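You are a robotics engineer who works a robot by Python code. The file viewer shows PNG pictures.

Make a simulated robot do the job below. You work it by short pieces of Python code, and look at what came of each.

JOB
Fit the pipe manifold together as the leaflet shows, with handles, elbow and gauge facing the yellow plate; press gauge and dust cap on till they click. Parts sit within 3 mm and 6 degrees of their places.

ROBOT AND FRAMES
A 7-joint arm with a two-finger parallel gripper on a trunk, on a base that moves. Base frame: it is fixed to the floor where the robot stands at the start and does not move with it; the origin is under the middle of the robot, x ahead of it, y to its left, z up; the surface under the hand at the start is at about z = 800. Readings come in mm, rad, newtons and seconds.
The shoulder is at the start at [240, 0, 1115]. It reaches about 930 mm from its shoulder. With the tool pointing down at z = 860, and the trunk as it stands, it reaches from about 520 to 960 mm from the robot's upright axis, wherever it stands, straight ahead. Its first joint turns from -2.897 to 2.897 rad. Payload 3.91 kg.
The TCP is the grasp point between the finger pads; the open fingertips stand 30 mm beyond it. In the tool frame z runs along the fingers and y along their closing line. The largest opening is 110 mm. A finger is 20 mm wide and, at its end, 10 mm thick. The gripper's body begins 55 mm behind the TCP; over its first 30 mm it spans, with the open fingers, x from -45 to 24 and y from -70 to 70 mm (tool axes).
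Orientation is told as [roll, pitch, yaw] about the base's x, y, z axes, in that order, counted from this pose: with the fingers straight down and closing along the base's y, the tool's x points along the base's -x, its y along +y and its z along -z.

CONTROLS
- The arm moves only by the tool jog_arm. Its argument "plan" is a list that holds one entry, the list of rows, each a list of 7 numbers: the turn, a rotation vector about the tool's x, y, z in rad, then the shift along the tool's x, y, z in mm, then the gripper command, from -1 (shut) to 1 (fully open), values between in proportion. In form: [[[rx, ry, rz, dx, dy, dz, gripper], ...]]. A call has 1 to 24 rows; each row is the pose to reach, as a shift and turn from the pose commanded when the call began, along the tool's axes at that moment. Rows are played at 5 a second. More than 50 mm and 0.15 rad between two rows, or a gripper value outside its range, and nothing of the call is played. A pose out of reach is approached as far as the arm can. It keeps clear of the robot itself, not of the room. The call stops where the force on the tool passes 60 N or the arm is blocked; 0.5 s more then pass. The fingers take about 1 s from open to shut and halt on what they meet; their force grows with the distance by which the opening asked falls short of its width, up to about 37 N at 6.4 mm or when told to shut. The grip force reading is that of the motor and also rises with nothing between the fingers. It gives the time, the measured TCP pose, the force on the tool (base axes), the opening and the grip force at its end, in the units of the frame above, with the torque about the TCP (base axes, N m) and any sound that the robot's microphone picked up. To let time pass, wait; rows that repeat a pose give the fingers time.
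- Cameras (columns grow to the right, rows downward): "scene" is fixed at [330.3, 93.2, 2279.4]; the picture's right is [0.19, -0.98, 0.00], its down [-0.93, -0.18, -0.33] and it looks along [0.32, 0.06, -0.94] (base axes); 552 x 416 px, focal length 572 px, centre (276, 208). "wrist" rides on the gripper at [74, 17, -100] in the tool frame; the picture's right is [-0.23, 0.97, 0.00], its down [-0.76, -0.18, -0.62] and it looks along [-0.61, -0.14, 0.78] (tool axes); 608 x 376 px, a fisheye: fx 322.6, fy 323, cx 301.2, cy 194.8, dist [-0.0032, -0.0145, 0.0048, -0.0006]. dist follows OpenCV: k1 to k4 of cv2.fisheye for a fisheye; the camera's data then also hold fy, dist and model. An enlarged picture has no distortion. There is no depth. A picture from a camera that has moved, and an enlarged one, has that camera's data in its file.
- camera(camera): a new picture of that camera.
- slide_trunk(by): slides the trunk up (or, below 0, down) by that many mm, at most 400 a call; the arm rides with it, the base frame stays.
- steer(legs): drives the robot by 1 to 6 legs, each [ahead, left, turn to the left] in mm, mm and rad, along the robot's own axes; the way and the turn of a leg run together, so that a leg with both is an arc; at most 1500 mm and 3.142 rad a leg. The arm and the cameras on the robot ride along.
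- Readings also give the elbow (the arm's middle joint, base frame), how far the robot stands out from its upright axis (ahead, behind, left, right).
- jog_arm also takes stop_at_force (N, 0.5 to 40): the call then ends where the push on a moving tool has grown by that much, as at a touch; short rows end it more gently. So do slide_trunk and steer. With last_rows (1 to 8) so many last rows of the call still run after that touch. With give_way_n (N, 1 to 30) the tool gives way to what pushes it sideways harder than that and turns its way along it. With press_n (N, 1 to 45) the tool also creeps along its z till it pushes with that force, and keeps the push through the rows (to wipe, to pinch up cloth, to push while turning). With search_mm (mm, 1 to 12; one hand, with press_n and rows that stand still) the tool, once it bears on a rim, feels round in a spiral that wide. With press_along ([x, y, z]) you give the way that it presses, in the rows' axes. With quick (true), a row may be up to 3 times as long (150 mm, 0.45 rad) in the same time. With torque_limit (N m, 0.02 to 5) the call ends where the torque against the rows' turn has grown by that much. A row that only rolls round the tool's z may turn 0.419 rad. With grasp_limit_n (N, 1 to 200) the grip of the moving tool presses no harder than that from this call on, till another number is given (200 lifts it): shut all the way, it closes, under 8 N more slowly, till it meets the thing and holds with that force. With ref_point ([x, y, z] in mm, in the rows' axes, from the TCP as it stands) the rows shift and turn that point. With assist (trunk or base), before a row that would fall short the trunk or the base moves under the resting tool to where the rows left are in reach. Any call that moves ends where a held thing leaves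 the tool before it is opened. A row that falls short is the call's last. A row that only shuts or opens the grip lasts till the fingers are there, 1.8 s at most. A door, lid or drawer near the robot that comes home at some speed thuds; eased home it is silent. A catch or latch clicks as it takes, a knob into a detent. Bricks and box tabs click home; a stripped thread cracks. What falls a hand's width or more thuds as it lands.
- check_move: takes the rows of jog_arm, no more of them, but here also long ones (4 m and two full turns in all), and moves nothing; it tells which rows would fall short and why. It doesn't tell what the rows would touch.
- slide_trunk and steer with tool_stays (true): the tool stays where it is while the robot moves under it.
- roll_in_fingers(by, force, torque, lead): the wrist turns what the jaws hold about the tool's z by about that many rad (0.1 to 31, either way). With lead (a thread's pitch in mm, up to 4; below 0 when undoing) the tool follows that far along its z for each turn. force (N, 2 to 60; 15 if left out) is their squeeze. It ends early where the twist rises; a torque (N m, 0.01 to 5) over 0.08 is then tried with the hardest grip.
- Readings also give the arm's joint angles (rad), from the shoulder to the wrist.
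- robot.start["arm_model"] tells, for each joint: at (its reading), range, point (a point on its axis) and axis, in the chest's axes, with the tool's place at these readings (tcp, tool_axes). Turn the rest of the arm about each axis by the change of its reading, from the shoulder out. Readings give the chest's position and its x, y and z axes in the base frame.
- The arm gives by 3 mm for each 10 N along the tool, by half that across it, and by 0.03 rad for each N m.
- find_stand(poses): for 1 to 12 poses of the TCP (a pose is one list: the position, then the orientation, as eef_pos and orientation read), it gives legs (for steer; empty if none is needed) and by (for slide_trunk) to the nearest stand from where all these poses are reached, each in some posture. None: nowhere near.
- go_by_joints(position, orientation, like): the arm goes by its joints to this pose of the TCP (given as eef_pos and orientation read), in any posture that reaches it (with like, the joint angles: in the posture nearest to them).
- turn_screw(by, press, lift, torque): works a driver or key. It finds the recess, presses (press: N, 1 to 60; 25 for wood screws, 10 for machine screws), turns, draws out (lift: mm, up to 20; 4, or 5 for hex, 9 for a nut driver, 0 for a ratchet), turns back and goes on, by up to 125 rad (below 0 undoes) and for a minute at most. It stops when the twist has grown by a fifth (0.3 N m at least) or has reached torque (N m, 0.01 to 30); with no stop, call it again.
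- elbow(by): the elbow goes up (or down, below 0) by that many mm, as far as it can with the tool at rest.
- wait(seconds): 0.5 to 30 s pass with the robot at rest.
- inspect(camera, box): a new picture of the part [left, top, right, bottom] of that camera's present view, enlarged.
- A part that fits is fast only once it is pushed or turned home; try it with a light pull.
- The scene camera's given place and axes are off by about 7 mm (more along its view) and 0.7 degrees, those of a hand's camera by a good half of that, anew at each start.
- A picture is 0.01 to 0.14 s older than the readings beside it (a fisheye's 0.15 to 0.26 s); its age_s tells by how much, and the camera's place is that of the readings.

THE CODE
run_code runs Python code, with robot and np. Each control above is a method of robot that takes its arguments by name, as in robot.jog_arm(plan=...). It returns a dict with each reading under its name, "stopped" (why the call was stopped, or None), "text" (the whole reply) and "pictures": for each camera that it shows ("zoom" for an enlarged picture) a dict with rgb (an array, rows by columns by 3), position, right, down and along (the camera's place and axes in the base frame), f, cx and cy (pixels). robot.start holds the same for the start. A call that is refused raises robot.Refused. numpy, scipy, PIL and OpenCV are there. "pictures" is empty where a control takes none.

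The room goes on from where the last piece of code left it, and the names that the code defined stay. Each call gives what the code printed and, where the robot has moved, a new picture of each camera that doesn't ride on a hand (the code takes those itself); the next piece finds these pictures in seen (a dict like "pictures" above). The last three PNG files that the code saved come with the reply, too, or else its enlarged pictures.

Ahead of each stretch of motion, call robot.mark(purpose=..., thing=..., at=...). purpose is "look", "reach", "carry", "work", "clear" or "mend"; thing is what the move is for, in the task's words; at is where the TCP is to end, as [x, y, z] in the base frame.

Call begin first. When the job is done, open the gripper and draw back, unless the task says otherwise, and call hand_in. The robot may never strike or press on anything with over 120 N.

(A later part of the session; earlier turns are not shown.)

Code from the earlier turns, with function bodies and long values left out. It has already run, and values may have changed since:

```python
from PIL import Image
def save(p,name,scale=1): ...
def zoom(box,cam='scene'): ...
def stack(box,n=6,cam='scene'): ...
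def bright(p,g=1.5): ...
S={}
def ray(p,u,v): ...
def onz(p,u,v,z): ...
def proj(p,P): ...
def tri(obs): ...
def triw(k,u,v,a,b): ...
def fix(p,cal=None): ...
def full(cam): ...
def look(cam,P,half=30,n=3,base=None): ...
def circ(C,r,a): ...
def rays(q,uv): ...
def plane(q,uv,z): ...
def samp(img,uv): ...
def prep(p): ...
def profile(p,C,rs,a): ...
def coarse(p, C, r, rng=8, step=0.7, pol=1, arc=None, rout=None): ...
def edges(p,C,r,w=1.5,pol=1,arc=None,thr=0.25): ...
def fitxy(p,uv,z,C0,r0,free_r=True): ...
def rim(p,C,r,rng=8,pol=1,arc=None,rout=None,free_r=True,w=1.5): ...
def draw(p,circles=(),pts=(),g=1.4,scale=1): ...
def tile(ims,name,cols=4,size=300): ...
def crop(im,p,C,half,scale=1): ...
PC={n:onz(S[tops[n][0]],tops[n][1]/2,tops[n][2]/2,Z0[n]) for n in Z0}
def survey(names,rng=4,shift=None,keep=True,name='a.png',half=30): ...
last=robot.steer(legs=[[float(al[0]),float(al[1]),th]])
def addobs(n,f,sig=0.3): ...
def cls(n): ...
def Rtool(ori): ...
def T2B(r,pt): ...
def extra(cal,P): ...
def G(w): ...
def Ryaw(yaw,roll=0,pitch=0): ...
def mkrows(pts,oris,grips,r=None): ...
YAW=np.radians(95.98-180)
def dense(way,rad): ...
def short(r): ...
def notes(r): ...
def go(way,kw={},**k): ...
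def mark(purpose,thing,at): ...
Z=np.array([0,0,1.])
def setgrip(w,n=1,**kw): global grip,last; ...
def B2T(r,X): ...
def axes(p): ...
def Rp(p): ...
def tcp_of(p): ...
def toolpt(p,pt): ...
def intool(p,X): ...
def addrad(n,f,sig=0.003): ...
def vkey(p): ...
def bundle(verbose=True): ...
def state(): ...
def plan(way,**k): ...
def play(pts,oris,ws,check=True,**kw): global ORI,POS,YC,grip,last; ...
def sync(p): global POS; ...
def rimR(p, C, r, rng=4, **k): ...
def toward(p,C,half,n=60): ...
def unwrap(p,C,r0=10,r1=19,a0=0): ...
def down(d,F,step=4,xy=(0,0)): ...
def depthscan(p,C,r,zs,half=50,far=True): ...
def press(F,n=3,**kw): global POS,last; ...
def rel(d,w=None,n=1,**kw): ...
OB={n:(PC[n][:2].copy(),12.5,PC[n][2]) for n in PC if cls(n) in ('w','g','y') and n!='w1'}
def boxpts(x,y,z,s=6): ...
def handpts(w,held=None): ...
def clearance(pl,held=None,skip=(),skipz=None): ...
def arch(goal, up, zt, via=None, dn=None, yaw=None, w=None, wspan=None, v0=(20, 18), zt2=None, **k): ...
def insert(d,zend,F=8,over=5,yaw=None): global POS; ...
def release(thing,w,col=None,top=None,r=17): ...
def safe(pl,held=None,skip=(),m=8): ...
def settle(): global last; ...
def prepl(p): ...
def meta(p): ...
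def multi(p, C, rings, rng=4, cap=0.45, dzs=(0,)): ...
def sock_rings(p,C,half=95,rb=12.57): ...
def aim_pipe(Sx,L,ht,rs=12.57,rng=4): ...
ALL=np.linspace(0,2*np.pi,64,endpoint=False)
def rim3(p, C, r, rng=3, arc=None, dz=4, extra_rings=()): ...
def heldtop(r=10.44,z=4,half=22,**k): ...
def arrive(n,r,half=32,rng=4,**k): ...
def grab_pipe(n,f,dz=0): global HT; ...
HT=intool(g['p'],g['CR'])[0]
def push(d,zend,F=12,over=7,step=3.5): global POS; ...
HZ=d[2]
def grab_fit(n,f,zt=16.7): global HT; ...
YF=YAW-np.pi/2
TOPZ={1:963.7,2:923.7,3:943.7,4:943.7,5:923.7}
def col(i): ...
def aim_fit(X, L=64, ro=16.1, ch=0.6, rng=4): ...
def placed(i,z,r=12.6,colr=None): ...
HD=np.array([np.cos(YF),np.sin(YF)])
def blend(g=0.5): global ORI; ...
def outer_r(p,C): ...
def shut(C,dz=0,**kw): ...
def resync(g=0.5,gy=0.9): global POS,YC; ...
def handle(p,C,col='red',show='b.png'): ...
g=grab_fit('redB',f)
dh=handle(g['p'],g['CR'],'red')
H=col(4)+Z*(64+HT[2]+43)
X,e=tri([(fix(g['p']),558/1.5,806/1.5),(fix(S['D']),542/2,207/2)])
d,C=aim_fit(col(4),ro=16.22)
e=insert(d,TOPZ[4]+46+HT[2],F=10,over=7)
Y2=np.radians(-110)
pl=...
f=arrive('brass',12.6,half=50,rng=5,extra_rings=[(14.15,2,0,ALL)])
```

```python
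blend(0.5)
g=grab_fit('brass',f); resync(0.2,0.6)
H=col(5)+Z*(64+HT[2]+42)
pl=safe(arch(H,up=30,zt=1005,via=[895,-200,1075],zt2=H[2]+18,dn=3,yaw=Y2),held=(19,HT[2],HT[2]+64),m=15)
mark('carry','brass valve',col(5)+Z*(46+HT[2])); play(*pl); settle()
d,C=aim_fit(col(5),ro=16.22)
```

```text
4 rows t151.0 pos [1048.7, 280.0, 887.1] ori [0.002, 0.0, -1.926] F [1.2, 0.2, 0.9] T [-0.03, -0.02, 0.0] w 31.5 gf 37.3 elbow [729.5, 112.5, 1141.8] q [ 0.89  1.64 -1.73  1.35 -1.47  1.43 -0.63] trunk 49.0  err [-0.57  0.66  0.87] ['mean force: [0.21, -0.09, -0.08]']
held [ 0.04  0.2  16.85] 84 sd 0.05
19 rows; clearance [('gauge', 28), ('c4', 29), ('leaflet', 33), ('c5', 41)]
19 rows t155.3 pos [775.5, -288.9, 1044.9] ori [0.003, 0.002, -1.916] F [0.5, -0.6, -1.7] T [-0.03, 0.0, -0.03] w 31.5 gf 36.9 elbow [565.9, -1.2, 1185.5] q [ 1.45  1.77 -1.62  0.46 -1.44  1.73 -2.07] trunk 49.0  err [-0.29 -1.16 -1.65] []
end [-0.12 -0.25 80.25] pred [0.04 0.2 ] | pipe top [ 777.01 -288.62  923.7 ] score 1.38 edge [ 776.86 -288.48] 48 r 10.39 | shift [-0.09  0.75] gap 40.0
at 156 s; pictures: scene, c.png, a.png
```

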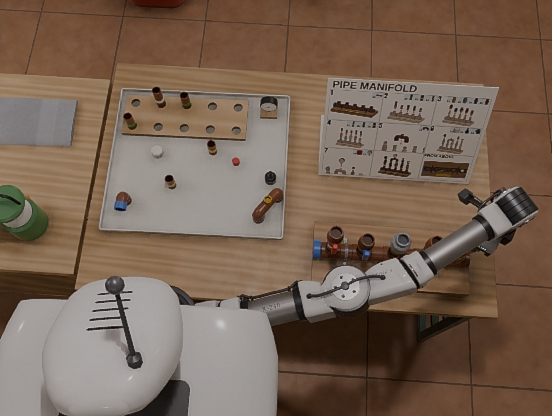

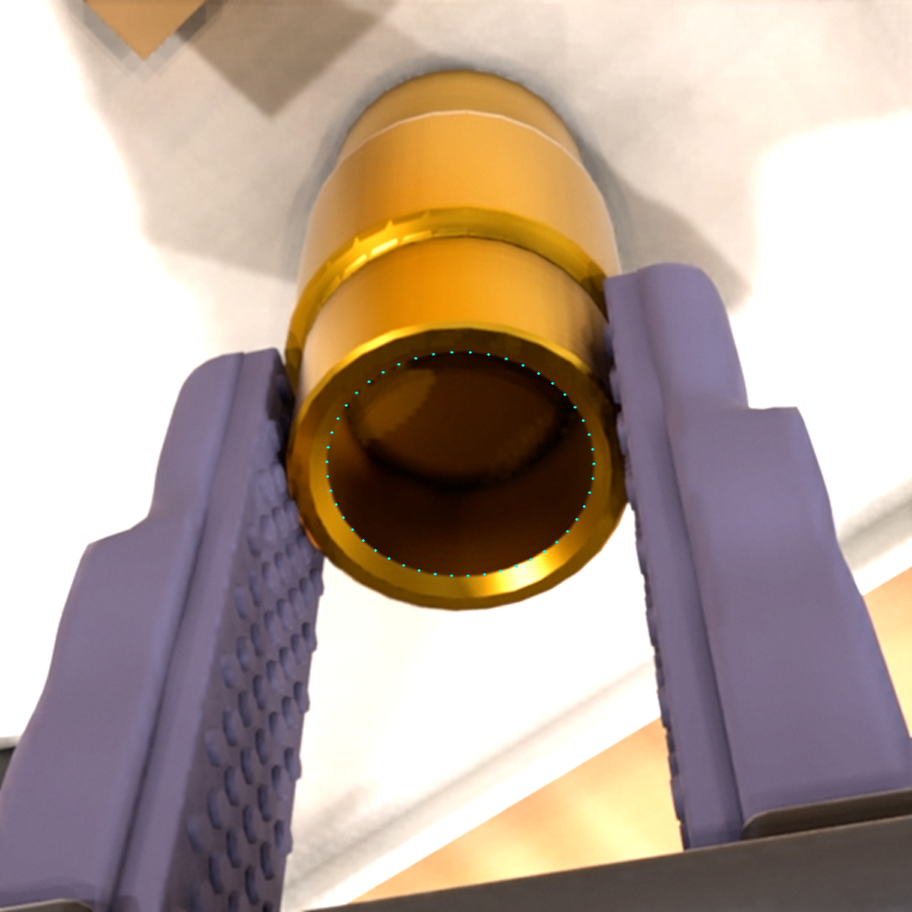

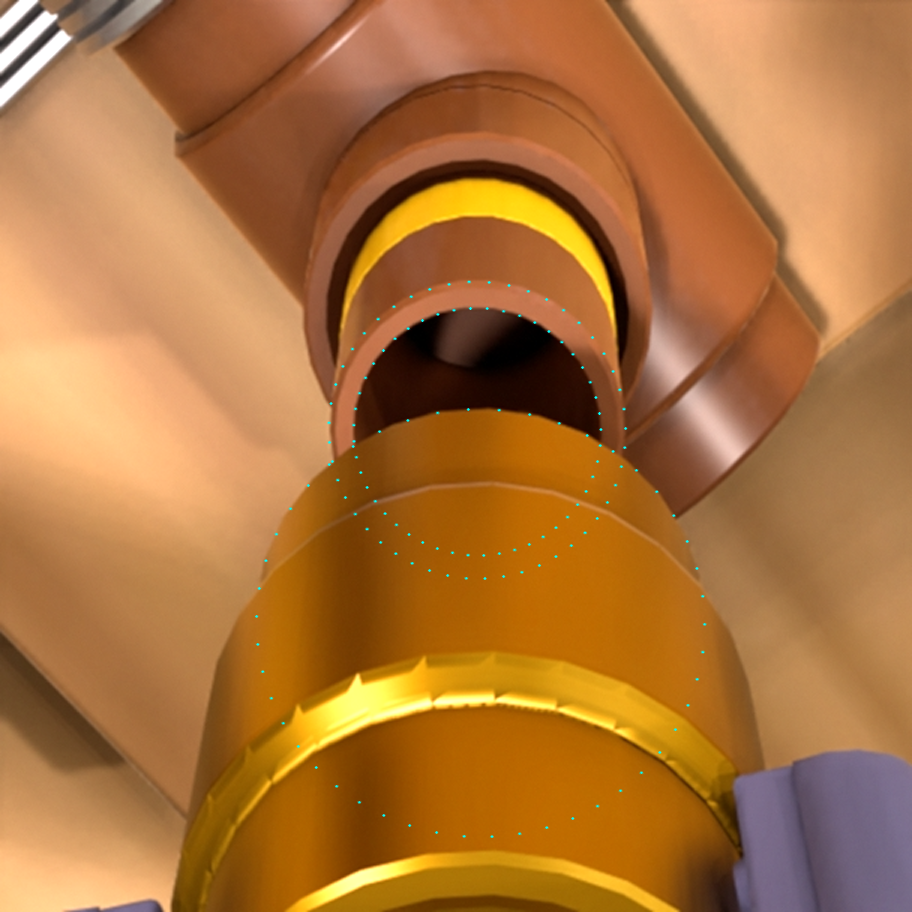

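```python
blend(0.7)
e=insert(d,TOPZ[5]+46+HT[2],F=11,over=7.5); assert abs(e)<2.5
release('brass valve',48,'c5',972,r=19); TOPZ[5]+=46
placed(5,TOPZ[5])
by=last['trunk travel left (down, up)'][1]-3
last=robot.slide_trunk(by=float(by)); print(short(last)); settle(); resync()
for n in ('w2','g1','g4','y1','y4'): print(n,PC[n])
pl=safe(arch(PC['w2']+Z*5,up=3,zt=1062,via=[885,-120,1068],zt2=985,dn=35,yaw=YAW,w=42,v0=None),skip=('c5','w2'),m=12)
```

```text
13 rows t159.3 pos [776.4, -287.7, 986.2] ori [0.005, 0.002, -1.916] F [-0.3, -0.7, 1.5] T [-0.01, 0.01, 0.0] w 31.5 gf 37.4 elbow [546.5, -12.4, 1159.8] q [ 1.52  1.7  -1.63  0.6  -1.45  1.64 -2.  ] trunk 49.0 STOPPED stopped in row 13: the force on the tool changed by as much as was asked; the commanded pose now lies on the row's line, as far along as the tool got err [-0.42  1.06  7.15] ["stopped in row 13: the force on the tool changed by as much as was asked; the commanded pose now lies on the row's line, as far along as the tool got"]
seat z 987.0, expected 986.6, diff 0.5
grip t160.0 pos [776.8, -289.7, 985.0] ori [0.005, 0.002, -1.916] F [-0.4, -0.2, 0.2] T [0.01, 0.01, -0.01] w 47.9 gf 0.0 elbow [543.3, -12.8, 1159.9] q [ 1.52  1.7  -1.63  0.61 -1.45  1.64 -2.  ] trunk 49.0  ['mean force: [-0.1, -0.18, 0.84]', "joints allow a turn about the tool's z of: [5.061, -0.873]"]
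placed [ 776.93 -287.58  970.83] vs axis [1.14 0.16 1.13] 78
t161.3 pos [777.2, -288.9, 1031.7] ori [0.003, 0.002, -1.916] F [-0.1, -0.7, 0.5] T [0.03, 0.01, 0.06] w 47.9 gf 0.1 elbow [546.2, -11.3, 1208.3] q [ 1.52  1.71 -1.65  0.6  -1.43  1.64 -2.  ] trunk 3.0 
w2 [1098.71  580.24  893.42]
g1 [1108.38  505.89  873.64]
g4 [1014.61  644.89  873.64]
y1 [982.61 400.94 853.91]
y4 [860.35 490.75 853.91]
25 rows; clearance [('w2', 25), ('c4', 37), ('c5', 45), ('h4', 54)]
at 162 s; pictures: scene, 718_zoom.png, 719_zoom.png
```

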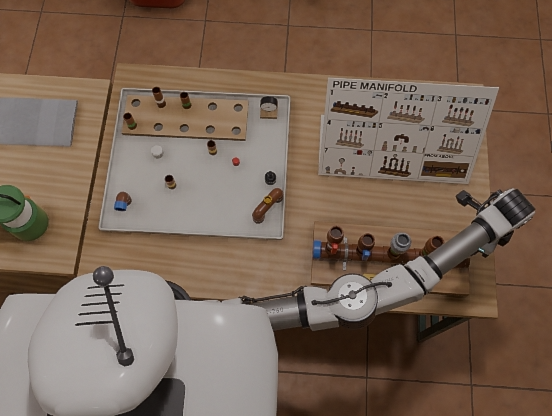

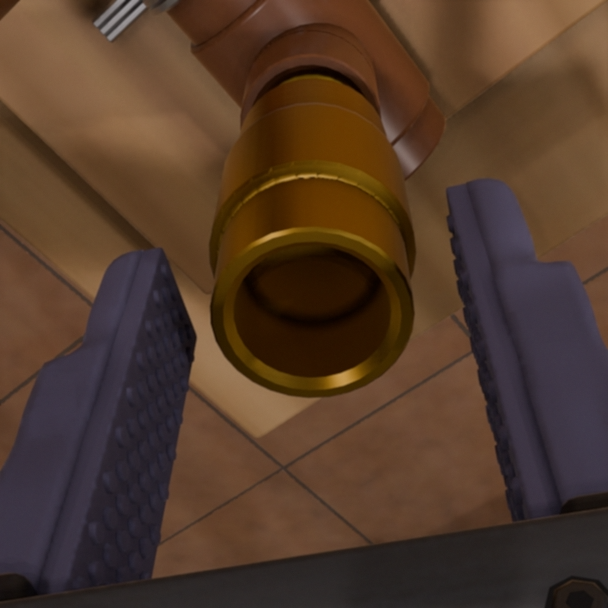

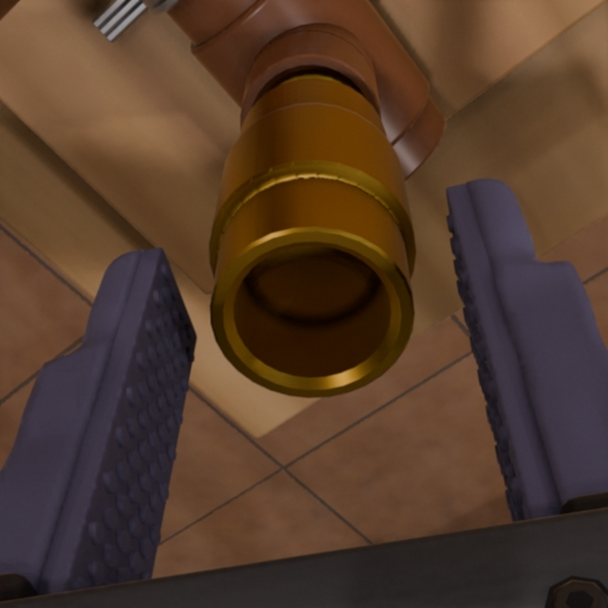

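```python
pl=safe(arch(PC['w2']+Z*5,up=3,zt=1050,via=[865,-130,1060],zt2=975,dn=35,yaw=YAW,w=42,v0=None,vmax=49.3,acc=25),skip=('c5','w2'),m=12); assert len(pl[0])<=24
mark('reach','white-banded pipe',PC['w2']+Z*5); play(*pl); settle()
f=arrive('w2',10.44,rng=5,extra_rings=[(12.1,0,0,ALL)]); assert f['n']>70
blend(0.5)
ht=grab_pipe('w2',f,dz=4-intool(f['p'],f['CR'])[0,2]); resync(0.2,0.6)
for i in range(1,6): TOPZ[i]+=0.4
H=col(5)+Z*(90+ht+34); print(H)
pl=safe(arch(H,up=30,zt=990,via=[850,-110,1120],zt2=H[2]+14,dn=3,yaw=YAW,vmax=49.3,acc=25),held=(12.5,ht,ht+90),m=0)
print(robot.check_move(plan=[mkrows([H+Z*14,H],[[0,0,YAW]]*2,[-1,-1],state())])['text'])
```

```text
23 rows; clearance [('w2', 21), ('c4', 28), ('c5', 37), ('c3', 47)]
23 rows t166.8 pos [1098.3, 580.2, 898.4] ori [-0.003, 0.002, -1.465] F [-0.7, -0.3, -0.7] T [-0.01, 0.01, 0.02] w 42.3 gf 0.1 elbow [803.1, 372.4, 1150.0] q [ 0.12  1.53 -1.73  0.69 -1.47  1.44 -0.97] trunk 3.0  err [-0.41 -0.04 -0.02] []
w2 byz [-0.17 -0.42  4.29] byR [ 0.32 -0.3   3.62] n 90 sd 0.02 vs map [-0.85  0.86  0.67]
grip t168.0 pos [1098.4, 580.0, 898.3] ori [-0.001, 0.002, -1.466] F [-0.7, -0.2, -0.6] T [0.02, 0.01, -0.03] w 23.7 gf 36.9 elbow [803.1, 372.4, 1150.0] q [ 0.12  1.53 -1.73  0.69 -1.47  1.44 -0.97] trunk 3.0  ['mean force: [-0.01, -0.37, 0.13]', "joints allow a turn about the tool's z of: [4.014, -1.92]"]
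held top [ 0.35 -0.07  3.21] n 90 sd 0.04
[ 775.79 -287.74 1097.31]
24 rows; clearance [('g1', 28), ('c4', 28), ('c5', 32), ('c3', 50)]
every row is in reach
at 168 s; pictures: scene, c.png, b.png
```

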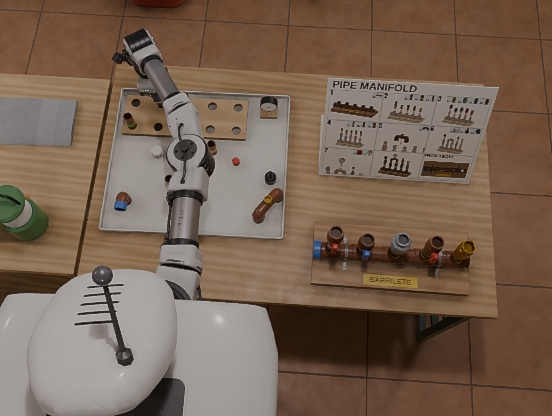

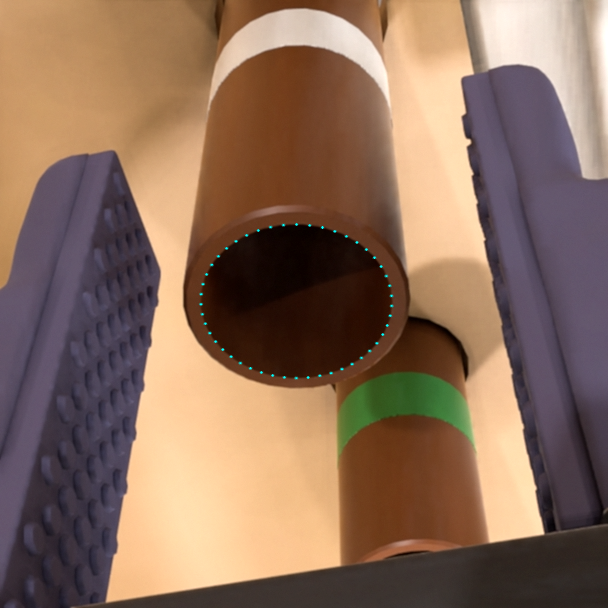

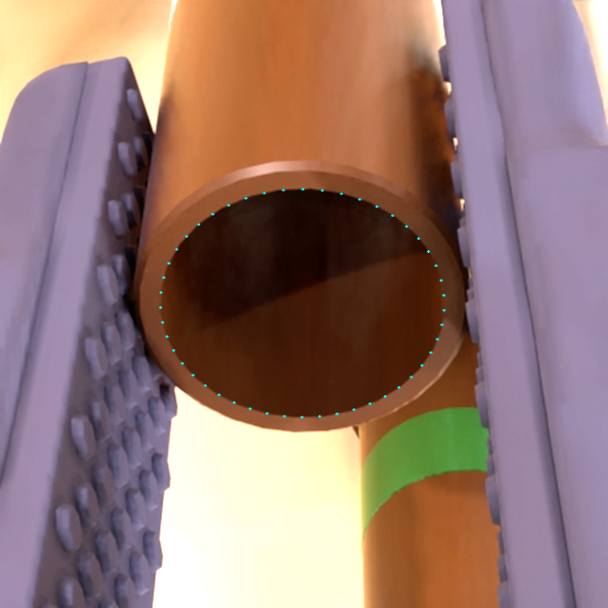

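```python
mark('carry','white-banded pipe',col(5)+Z*(90+ht-16)); play(*pl); settle()
g=heldtop(); HT=intool(g['p'],g['CR'])[0]; ht=float(HT[2])
d,C=aim_pipe(col(5),90,ht,rng=5)
```

```text
24 rows t173.3 pos [775.7, -286.5, 1099.1] ori [-0.001, 0.002, -1.465] F [0.1, 0.2, -0.2] T [0.0, -0.02, -0.02] w 23.7 gf 36.7 elbow [564.6, -0.7, 1236.6] q [ 1.46  1.77 -1.56  0.48 -1.49  1.75 -2.51] trunk 3.0  err [-0.09  1.24  1.79] []
held top [0.26 0.04 3.21] n 85 sd 0.05
end [ 0.29 -0.26 92.71] pred [0.26 0.04] | socket [ 778.05 -287.58  970.1 ] score 1.26 edge fit [ 777.93 -287.52] 41 | shift [ 1.92 -1.05] gap 36.3
at 174 s; pictures: scene, b.png, a.png
```

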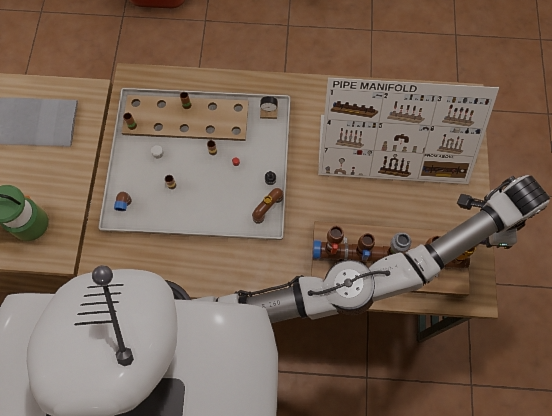

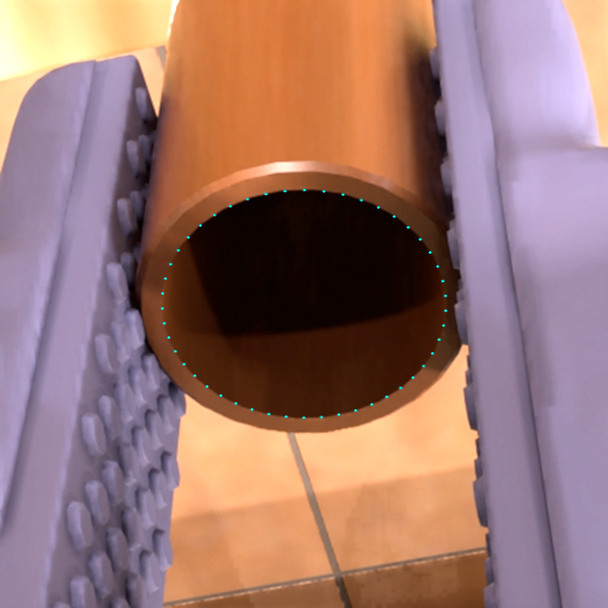

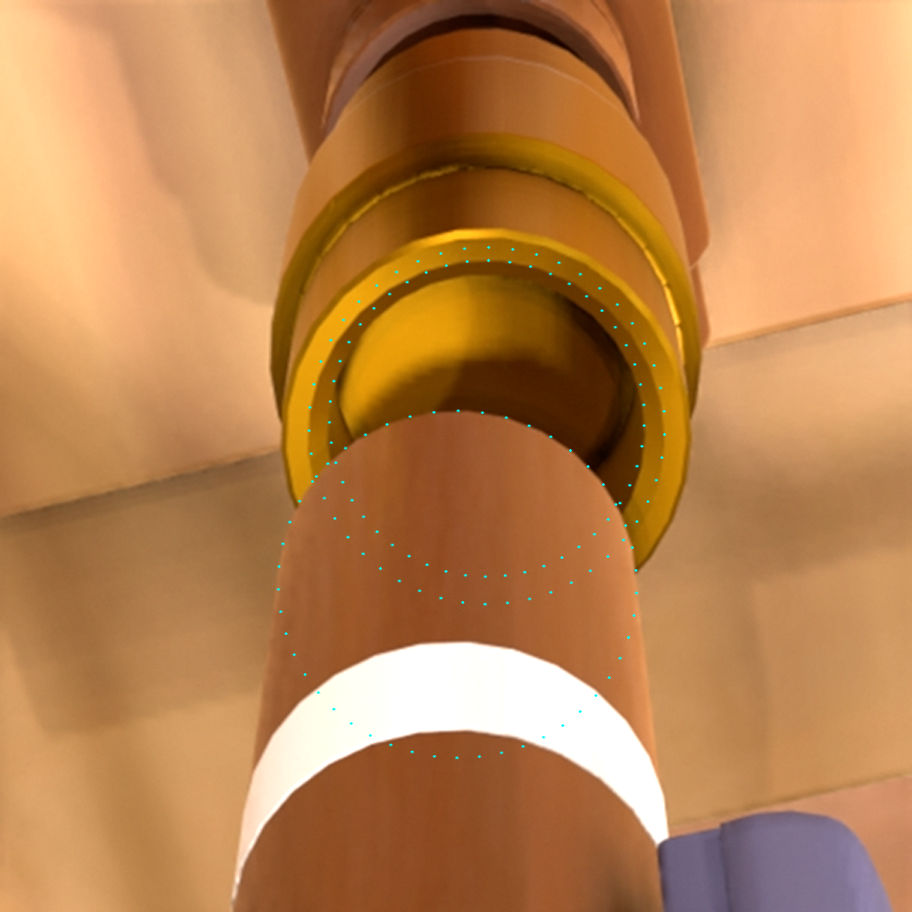

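```python
def sock_rings(p,C,half=95,rb=12.6): a=toward(p,C,half,48); return [(rb,0,0,a),(14.1,2.0,1,a),(15.65,2.0,0,a)]
d,C=aim_pipe(col(5),90,ht,rng=5)
```

```text
end [ 0.29 -0.26 92.71] pred [0.26 0.04] | socket [ 777.87 -288.54  970.1 ] score 2.04 edge fit [ 777.87 -288.61] 32 | shift [ 1.74 -2.01] gap 36.3
at 174 s; pictures: a.png
```

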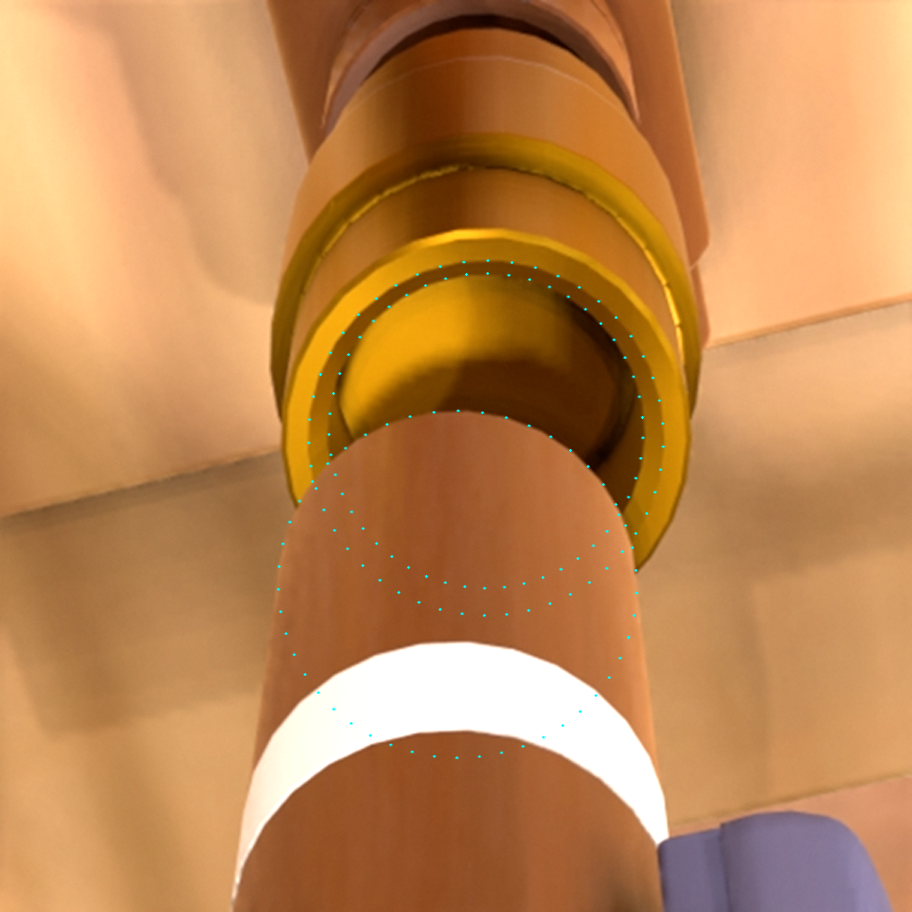

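```python
blend(0.7)
e=insert(d+np.array([0.15,-0.15]),TOPZ[5]-16.2+90+ht,F=11,over=7.5); assert abs(e)<2.5
TOPZ[5]+=74; release('white-banded pipe',42,'c5',TOPZ[5],r=19)
placed(5,TOPZ[5],r=10.44); resync()
pl=safe(arch(PC['g1']+Z*5,up=33,zt=1105,via=[860,-110,1090],zt2=965,dn=35,yaw=YAW,w=42,vmax=49.3,acc=25),skip=('c5','g1'),m=12); assert len(pl[0])<=24
mark('reach','green-banded pipe',PC['g1']+Z*5); play(*pl); settle()
f=arrive('g1',10.44,rng=5,extra_rings=[(12.1,0,0,ALL)]); assert f['n']>70
```

```text
12 rows t177.0 pos [777.8, -288.9, 1045.9] ori [-0.001, 0.002, -1.466] F [-0.1, 0.3, 2.5] T [0.02, 0.0, -0.01] w 23.7 gf 36.7 elbow [554.8, -10.3, 1210.1] q [ 1.5   1.7  -1.58  0.56 -1.5   1.68 -2.48] trunk 2.0 STOPPED stopped in row 12: the force on the tool changed by as much as was asked; the commanded pose now lies on the row's line, as far along as the tool got err [-0.72  0.    6.29] ["stopped in row 12: the force on the tool changed by as much as was asked; the commanded pose now lies on the row's line, as far along as the tool got"]
seat z 1046.2, expected 1047.1, diff -0.9
grip t177.8 pos [777.6, -289.9, 1045.6] ori [-0.001, 0.002, -1.466] F [-0.3, -0.2, -0.7] T [-0.02, 0.01, -0.01] w 41.6 gf 0.0 elbow [554.9, -10.1, 1211.1] q [ 1.5   1.7  -1.58  0.56 -1.5   1.68 -2.47] trunk 2.0  ['mean force: [0.13, 0.23, 1.08]', "joints allow a turn about the tool's z of: [5.411, -0.524]"]
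placed [ 777.41 -290.61 1043.94] vs axis [ 1.62 -2.86 -0.16] 90
24 rows; clearance [('c5', 12), ('g1', 29), ('c4', 59), ('h4', 73)]
24 rows t183.1 pos [1108.9, 504.7, 876.1] ori [-0.001, 0.002, -1.465] F [0.4, -0.3, 0.5] T [-0.01, -0.02, 0.01] w 41.6 gf 0.0 elbow [806.7, 319.7, 1134.1] q [ 0.28  1.5  -1.72  0.79 -1.51  1.42 -1.02] trunk 2.0  err [ 0.52 -1.19 -2.54] []
g1 byz [ 1.44 -1.51  0.89] byR [ 1.27 -1.56  1.11] n 90 sd 0.02 vs map [-1.19 -0.24 -0.23]
at 184 s; pictures: scene, c.png
```

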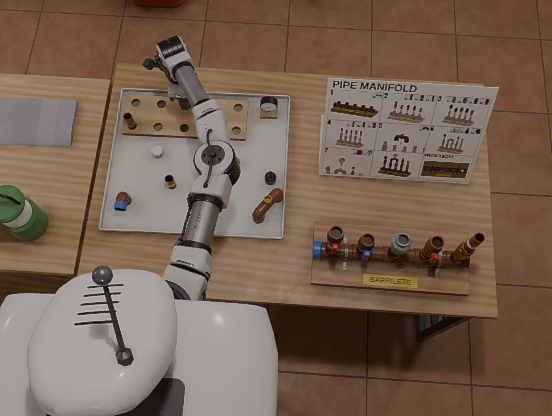

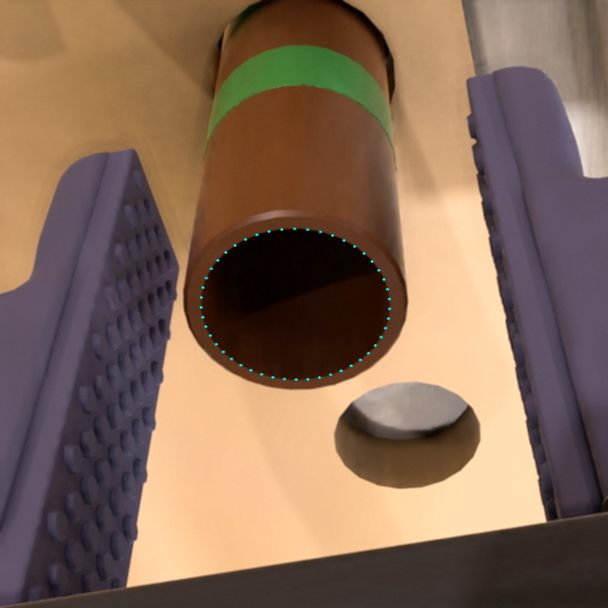

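```python
def tops_scene(items,name='d.png'):
    b=full('scene'); ims=[]
    for i,z,r in items:
        X=np.r_[PC['s%d'%i][:2]+np.array([1.4,-0.3]),z]; p=look('scene',X,half=40,n=4,base=b)
        C,s=multi(p,X,[(r,0,1,ALL)]+([(14.15,2,0,ALL)] if r>12 else [(12.2,0,0,ALL)]),5); print(i,'off axis',(C-X)[:2],'score %.2f'%s)
        ims.append(crop(draw(p,[(C,r)],scale=2,g=1.5),p,X-Z*25,45,2))
    tile(ims,name,5,260)
tops_scene([(1,TOPZ[1],12.6),(2,TOPZ[2],12.6),(3,TOPZ[3],12.6),(4,TOPZ[4],12.6),(5,TOPZ[5],10.35)])
blend(0.5)
ht=grab_pipe('g1',f,dz=4-intool(f['p'],f['CR'])[0,2]); resync(0.2,0.6)
H=col(4)+Z*(70+ht+34)
pl=safe(arch(H,up=30,zt=975,via=[855,-70,1118],zt2=H[2]+14,dn=3,yaw=YAW,vmax=49.3,acc=25),held=(12.5,ht,ht+70),m=15); assert len(pl[0])<=24
mark('carry','green-banded pipe',col(4)+Z*(70+ht-16)); play(*pl); settle()
d,C=aim_pipe(col(4),70,ht,rng=5)
```

```text
1 off axis [-0.86  0.22] score 0.91
2 off axis [-0.92  0.34] score 0.98
3 off axis [-0.32  0.1 ] score 0.98
4 off axis [-1.22  0.04] score 1.11
5 off axis [ 0.28 -0.62] score 1.45
4 rows t185.2 pos [1107.0, 506.9, 878.9] ori [-0.001, 0.002, -1.465] F [0.9, 0.1, -0.6] T [-0.01, 0.02, -0.01] w 23.5 gf 37.2 elbow [806.8, 313.7, 1136.7] q [ 0.28  1.51 -1.72  0.81 -1.51  1.42 -1.01] trunk 2.0  err [-0.19  1.25  1.5 ] ['mean force: [-0.09, 0.0, -0.33]']
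held top [0.63 0.03 4.19] n 89 sd 0.06
21 rows; clearance [('c4', 32), ('h4', 45), ('c5', 48), ('c3', 49)]
21 rows t189.9 pos [765.8, -207.4, 1099.6] ori [-0.001, 0.002, -1.466] F [0.6, 0.0, 0.0] T [0.03, 0.05, 0.01] w 23.5 gf 37.1 elbow [463.7, -20.7, 1234.0] q [ 1.75  1.77 -1.46  1.14 -1.44  1.75 -2.13] trunk 2.0  err [-1.31  0.93  1.31] []
end [ 0.56  0.09 73.69] pred [0.63 0.03] | socket [ 767.93 -207.45  990.1 ] score 1.88 edge fit [ 767.92 -207.58] 60 | shift [ 1.57 -1.83] gap 35.3
at 190 s; pictures: scene, d.png, b.png, a.png
```

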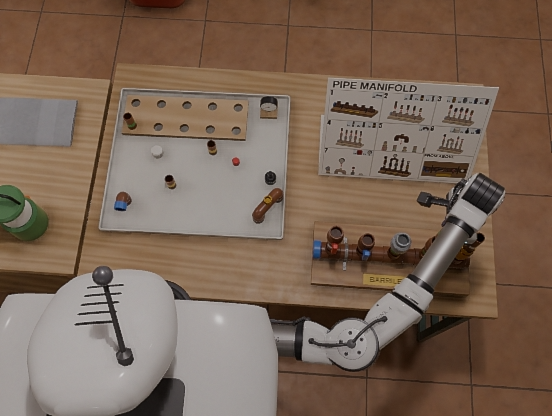

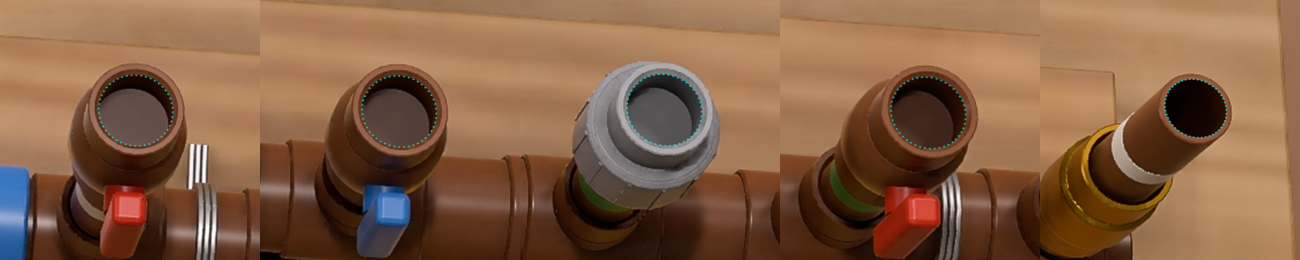

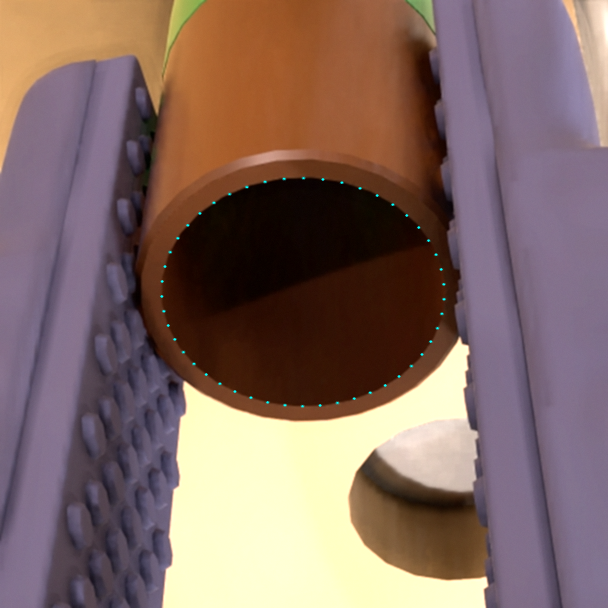

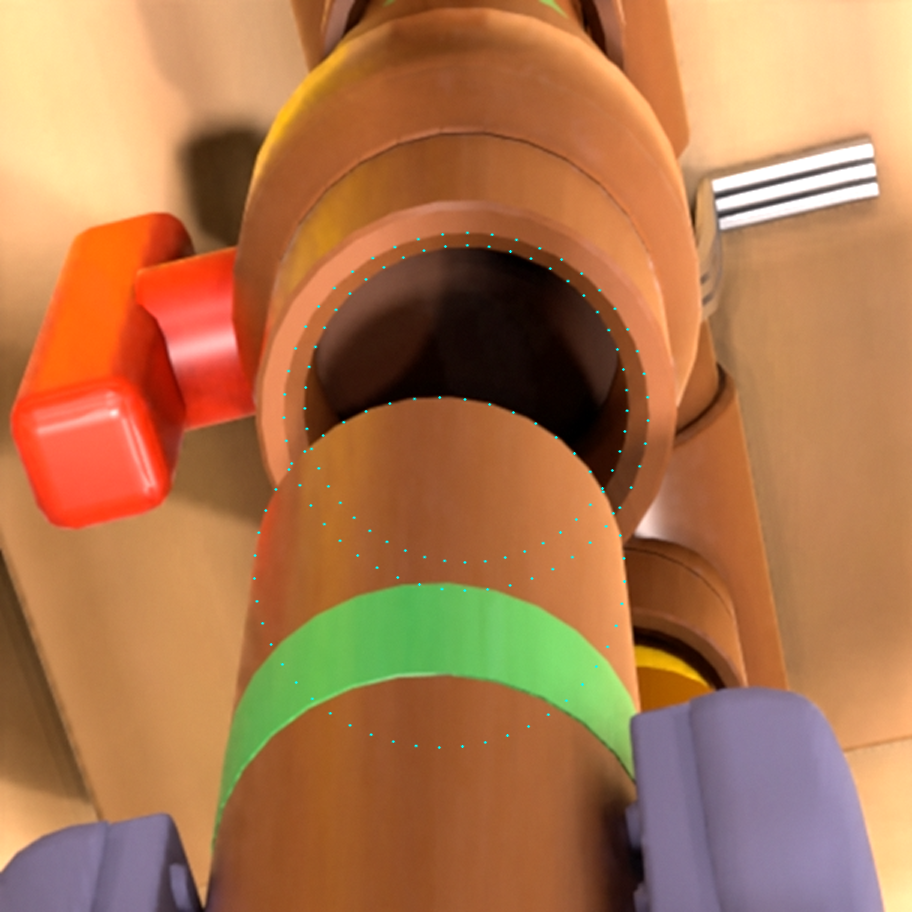

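```python
def seat_pipe(i,L,d,thing,r):
    blend(0.7)
    e=insert(d,TOPZ[i]-16.2+L+ht,F=11,over=7.5); assert abs(e)<2.5
    TOPZ[i]+=L-16.1; release(thing,42,'c%d'%i,TOPZ[i],r=r)
    placed(i,TOPZ[i],r=10.44); resync()
def fetch_pipe(n,i_from,thing,zt,via,zt2):
    global ht
    pl=safe(arch(PC[n]+Z*5,up=34,zt=zt,via=via,zt2=zt2,dn=35,yaw=YAW,w=42,vmax=49.3,acc=25),skip=('c%d'%i_from,n),m=10); assert len(pl[0])<=24
    mark('reach',thing,PC[n]+Z*5); play(*pl); settle()
    f=arrive(n,10.44,rng=5,extra_rings=[(12.1,0,0,ALL)]); assert f['n']>70
    blend(0.5); ht=grab_pipe(n,f,dz=4.5-intool(f['p'],f['CR'])[0,2]); resync(0.2,0.6)
def bring_pipe(i,L,thing,zt,via):
    H=col(i)+Z*(L+ht+34)
    pl=safe(arch(H,up=30,zt=zt,via=None if via is None else [*via,H[2]+18],zt2=H[2]+14,dn=3,yaw=YAW,vmax=49.3,acc=25),held=(12.5,ht,ht+L),m=15); assert len(pl[0])<=24
    mark('carry',thing,col(i)+Z*(L+ht-16)); play(*pl); settle()
    return aim_pipe(col(i),L,ht,rng=5)
seat_pipe(4,70,d,'green-banded pipe',21)
fetch_pipe('y1',4,'yellow-banded pipe',1105,[850,-40,1090],950)
d,C=bring_pipe(3,50,'yellow-banded pipe',970,[845,-20])
```

```text
12 rows t193.1 pos [767.3, -208.1, 1046.7] ori [0.0, -0.002, -1.466] F [-0.5, -0.2, 8.5] T [0.02, 0.01, 0.03] w 23.5 gf 38.0 elbow [456.4, -25.3, 1210.5] q [ 1.77  1.7  -1.51  1.18 -1.48  1.67 -2.11] trunk 2.0  err [-0.77 -0.09  6.11] []
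seat z 1046.6, expected 1048.1, diff -1.5
grip t194.6 pos [767.3, -208.2, 1047.1] ori [0.0, 0.0, -1.466] F [0.2, -0.1, -0.4] T [-0.01, -0.03, -0.02] w 41.5 gf 0.0 elbow [456.4, -25.3, 1210.5] q [ 1.77  1.7  -1.51  1.18 -1.48  1.68 -2.11] trunk 4.0  ['mean force: [-0.22, -0.15, 0.0]', "joints allow a turn about the tool's z of: [5.061, -0.873]"]
placed [ 768.25 -208.28 1041.71] vs axis [ 1.15  0.05 -2.29] 90
20 rows; clearance [('c4', 12), ('y1', 31), ('h4', 36), ('dust', 48)]
20 rows t198.9 pos [983.8, 398.1, 851.1] ori [0.0, -0.001, -1.466] F [0.0, 0.1, 0.3] T [0.03, -0.02, -0.02] w 41.5 gf 0.0 elbow [745.8, 135.7, 1131.8] q [ 0.81  1.51 -1.78  1.6  -1.64  1.36 -0.74] trunk 4.0  err [ 1.19 -2.84 -7.81] []
y1 byz [ 1.86 -1.82 -0.99] byR [ 2.95 -1.51 -2.46] n 90 sd 0.02 vs map [0.41 0.22 1.47]
4 rows t201.1 pos [981.0, 402.5, 858.0] ori [0.0, 0.0, -1.466] F [0.4, 0.6, 0.4] T [0.0, -0.02, -0.01] w 23.6 gf 36.6 elbow [745.7, 135.1, 1139.7] q [ 0.81  1.52 -1.78  1.61 -1.63  1.37 -0.73] trunk 4.0  err [-2.02  1.34 -1.88] ['mean force: [-0.23, -0.23, -0.03]']
held top [0.3  0.06 3.73] n 87 sd 0.04
17 rows; clearance [('c3', 32), ('c4', 46), ('dust', 50), ('c2', 69)]
17 rows t205.0 pos [757.0, -127.7, 1079.9] ori [0.0, -0.001, -1.466] F [-0.3, -0.3, 0.1] T [-0.04, 0.02, -0.02] w 23.6 gf 36.5 elbow [417.2, -22.1, 1224.8] q [ 1.89  1.73 -1.43  1.53 -1.42  1.72 -1.87] trunk 4.0  err [-1.41  1.22  2.07] []
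end [ 0.18  0.04 53.23] pred [0.3  0.06] | socket [ 759.95 -128.52  990.1 ] score 1.82 edge fit [ 759.96 -128.69] 60 | shift [ 2.07 -2.23] gap 36.0
at 206 s; pictures: scene, c.png, b.png, a.png
```

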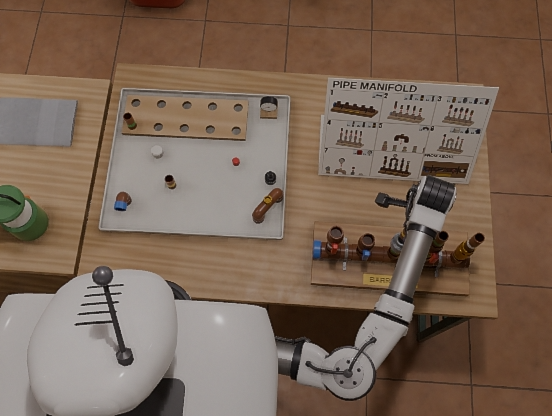

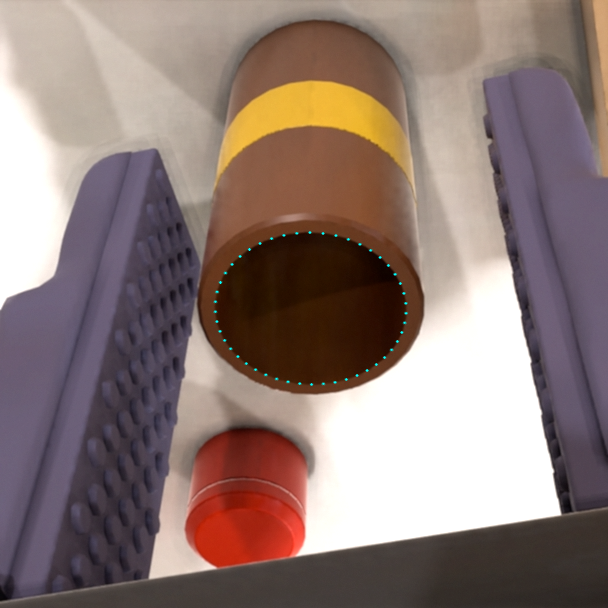

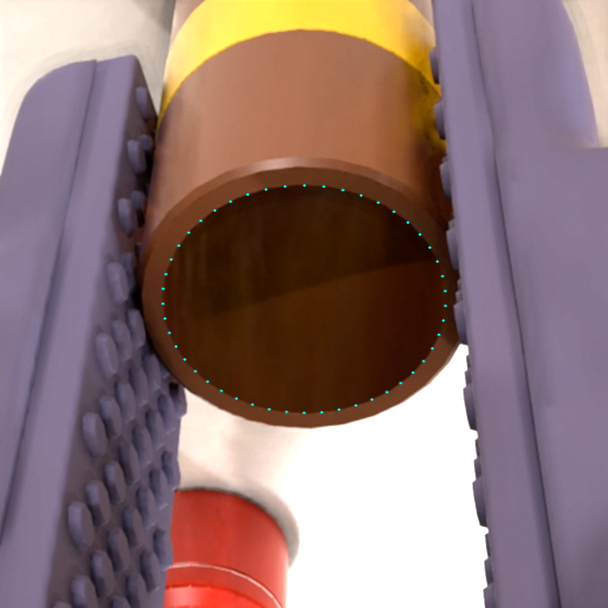

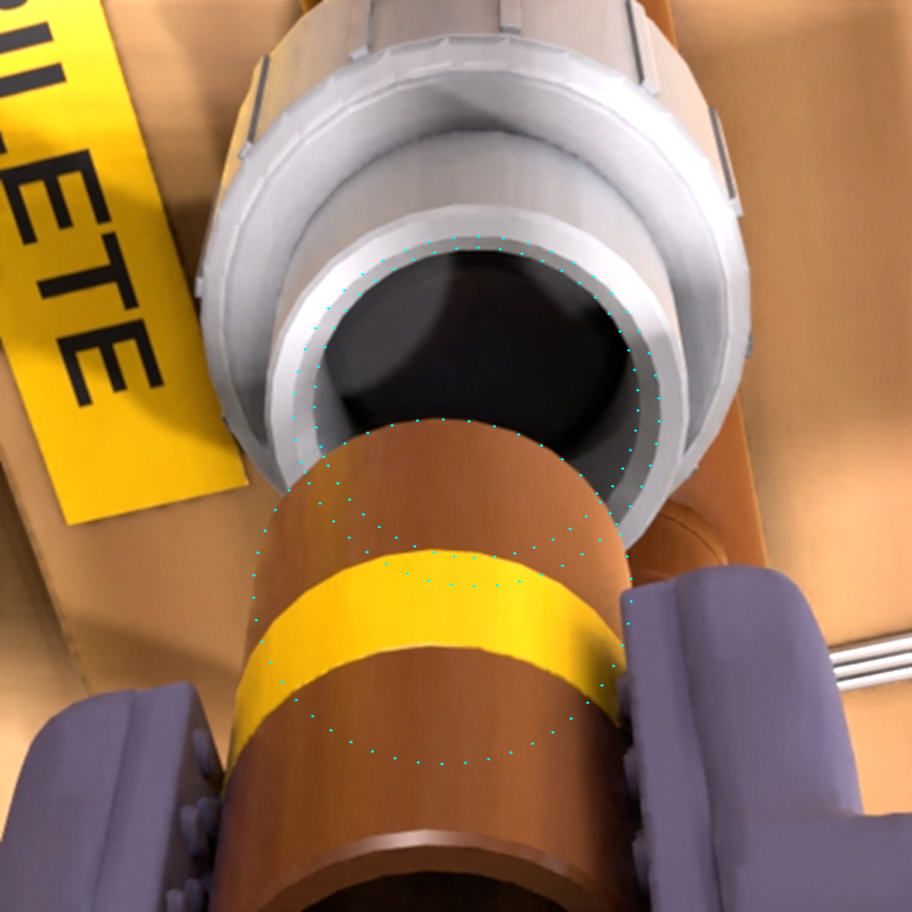

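```python
def seat_pipe(i,L,d,thing,r):
    blend(0.7)
    e=insert(d,TOPZ[i]-16.2+L+ht,F=10,over=11); assert abs(e)<2.8 and last['stopped']
    TOPZ[i]+=L-16.1; release(thing,42,'c%d'%i,TOPZ[i],r=r)
    placed(i,TOPZ[i],r=10.44); resync()
for i in (1,2,3): TOPZ[i]-=0.6
TOPZ[4]-=1; TOPZ[5]-=0.8
seat_pipe(3,50,d,'yellow-banded pipe',24)
fetch_pipe('g4',3,'green-banded pipe',1088,[830,30,1085],965)
d,C=bring_pipe(2,70,'green-banded pipe',990,[850,30])
```

```text
13 rows t208.8 pos [759.6, -129.9, 1027.9] ori [0.002, -0.001, -1.466] F [0.6, 0.5, 3.4] T [-0.01, -0.01, -0.01] w 23.6 gf 37.1 elbow [415.3, -23.7, 1196.6] q [ 1.89  1.66 -1.49  1.55 -1.48  1.65 -1.87] trunk 3.0 STOPPED stopped in row 13: the force on the tool changed by as much as was asked; the commanded pose now lies on the row's line, as far along as the tool got err [-0.44 -1.26 11.87] ["stopped in row 13: the force on the tool changed by as much as was asked; the commanded pose now lies on the row's line, as far along as the tool got"]
seat z 1027.8, expected 1027.0, diff 0.7
grip t209.6 pos [759.7, -129.1, 1026.1] ori [0.0, 0.0, -1.466] F [-0.6, 0.0, 0.2] T [-0.05, -0.01, -0.01] w 41.5 gf 0.0 elbow [411.7, -27.3, 1197.9] q [ 1.89  1.66 -1.49  1.55 -1.48  1.65 -1.87] trunk 3.0  ['mean force: [-0.13, 0.12, 1.48]', "joints allow a turn about the tool's z of: [4.887, -1.047]"]
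placed [ 758.47 -130.9  1023.2 ] vs axis [ 0.07 -1.98 -0.2 ] 90
23 rows; clearance [('c3', 14), ('g4', 30), ('c4', 39), ('c1', 48)]
23 rows t214.7 pos [1017.6, 643.7, 875.6] ori [0.0, -0.001, -1.466] F [0.1, -0.1, -0.9] T [0.01, -0.03, -0.01] w 41.5 gf 0.0 elbow [804.8, 354.7, 1146.8] q [ 0.16  1.54 -1.76  1.06 -1.51  1.39 -0.64] trunk 3.0  err [ 2.99 -1.19 -3.04] []
g4 byz [ 1.55 -3.46  3.1 ] byR [ 2.29 -3.24  2.06] n 90 sd 0.03 vs map [-1.02  0.43  1.04]
4 rows t216.9 pos [1013.0, 645.3, 877.9] ori [0.002, -0.001, -1.468] F [0.6, 0.8, 0.3] T [0.02, -0.01, 0.01] w 23.8 gf 36.9 elbow [805.5, 356.0, 1147.4] q [ 0.17  1.54 -1.76  1.08 -1.51  1.39 -0.63] trunk 3.0  err [-0.59 -0.02 -1.27] ['mean force: [-0.15, 0.23, -0.02]']
held top [0.07 0.02 4.41] n 83 sd 0.06
21 rows; clearance [('c2', 31), ('c1', 34), ('c3', 43), ('h2', 44)]
21 rows t221.5 pos [747.1, -48.5, 1079.7] ori [0.002, -0.001, -1.468] F [0.5, -0.1, 0.1] T [-0.03, -0.01, -0.01] w 23.8 gf 37.4 elbow [392.1, -17.5, 1220.7] q [ 1.95  1.72 -1.38  1.8  -1.38  1.72 -1.66] trunk 3.0  err [-2.62  1.01  1.79] []
end [ 0.03 -0.17 73.91] pred [0.07 0.02] | socket [750.42 -49.23 969.5 ] score 1.64 edge fit [750.26 -49.35] 60 | shift [ 2.03 -1.26] gap 38.1
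at 222 s; pictures: scene, c.png, b.png, a.png
```

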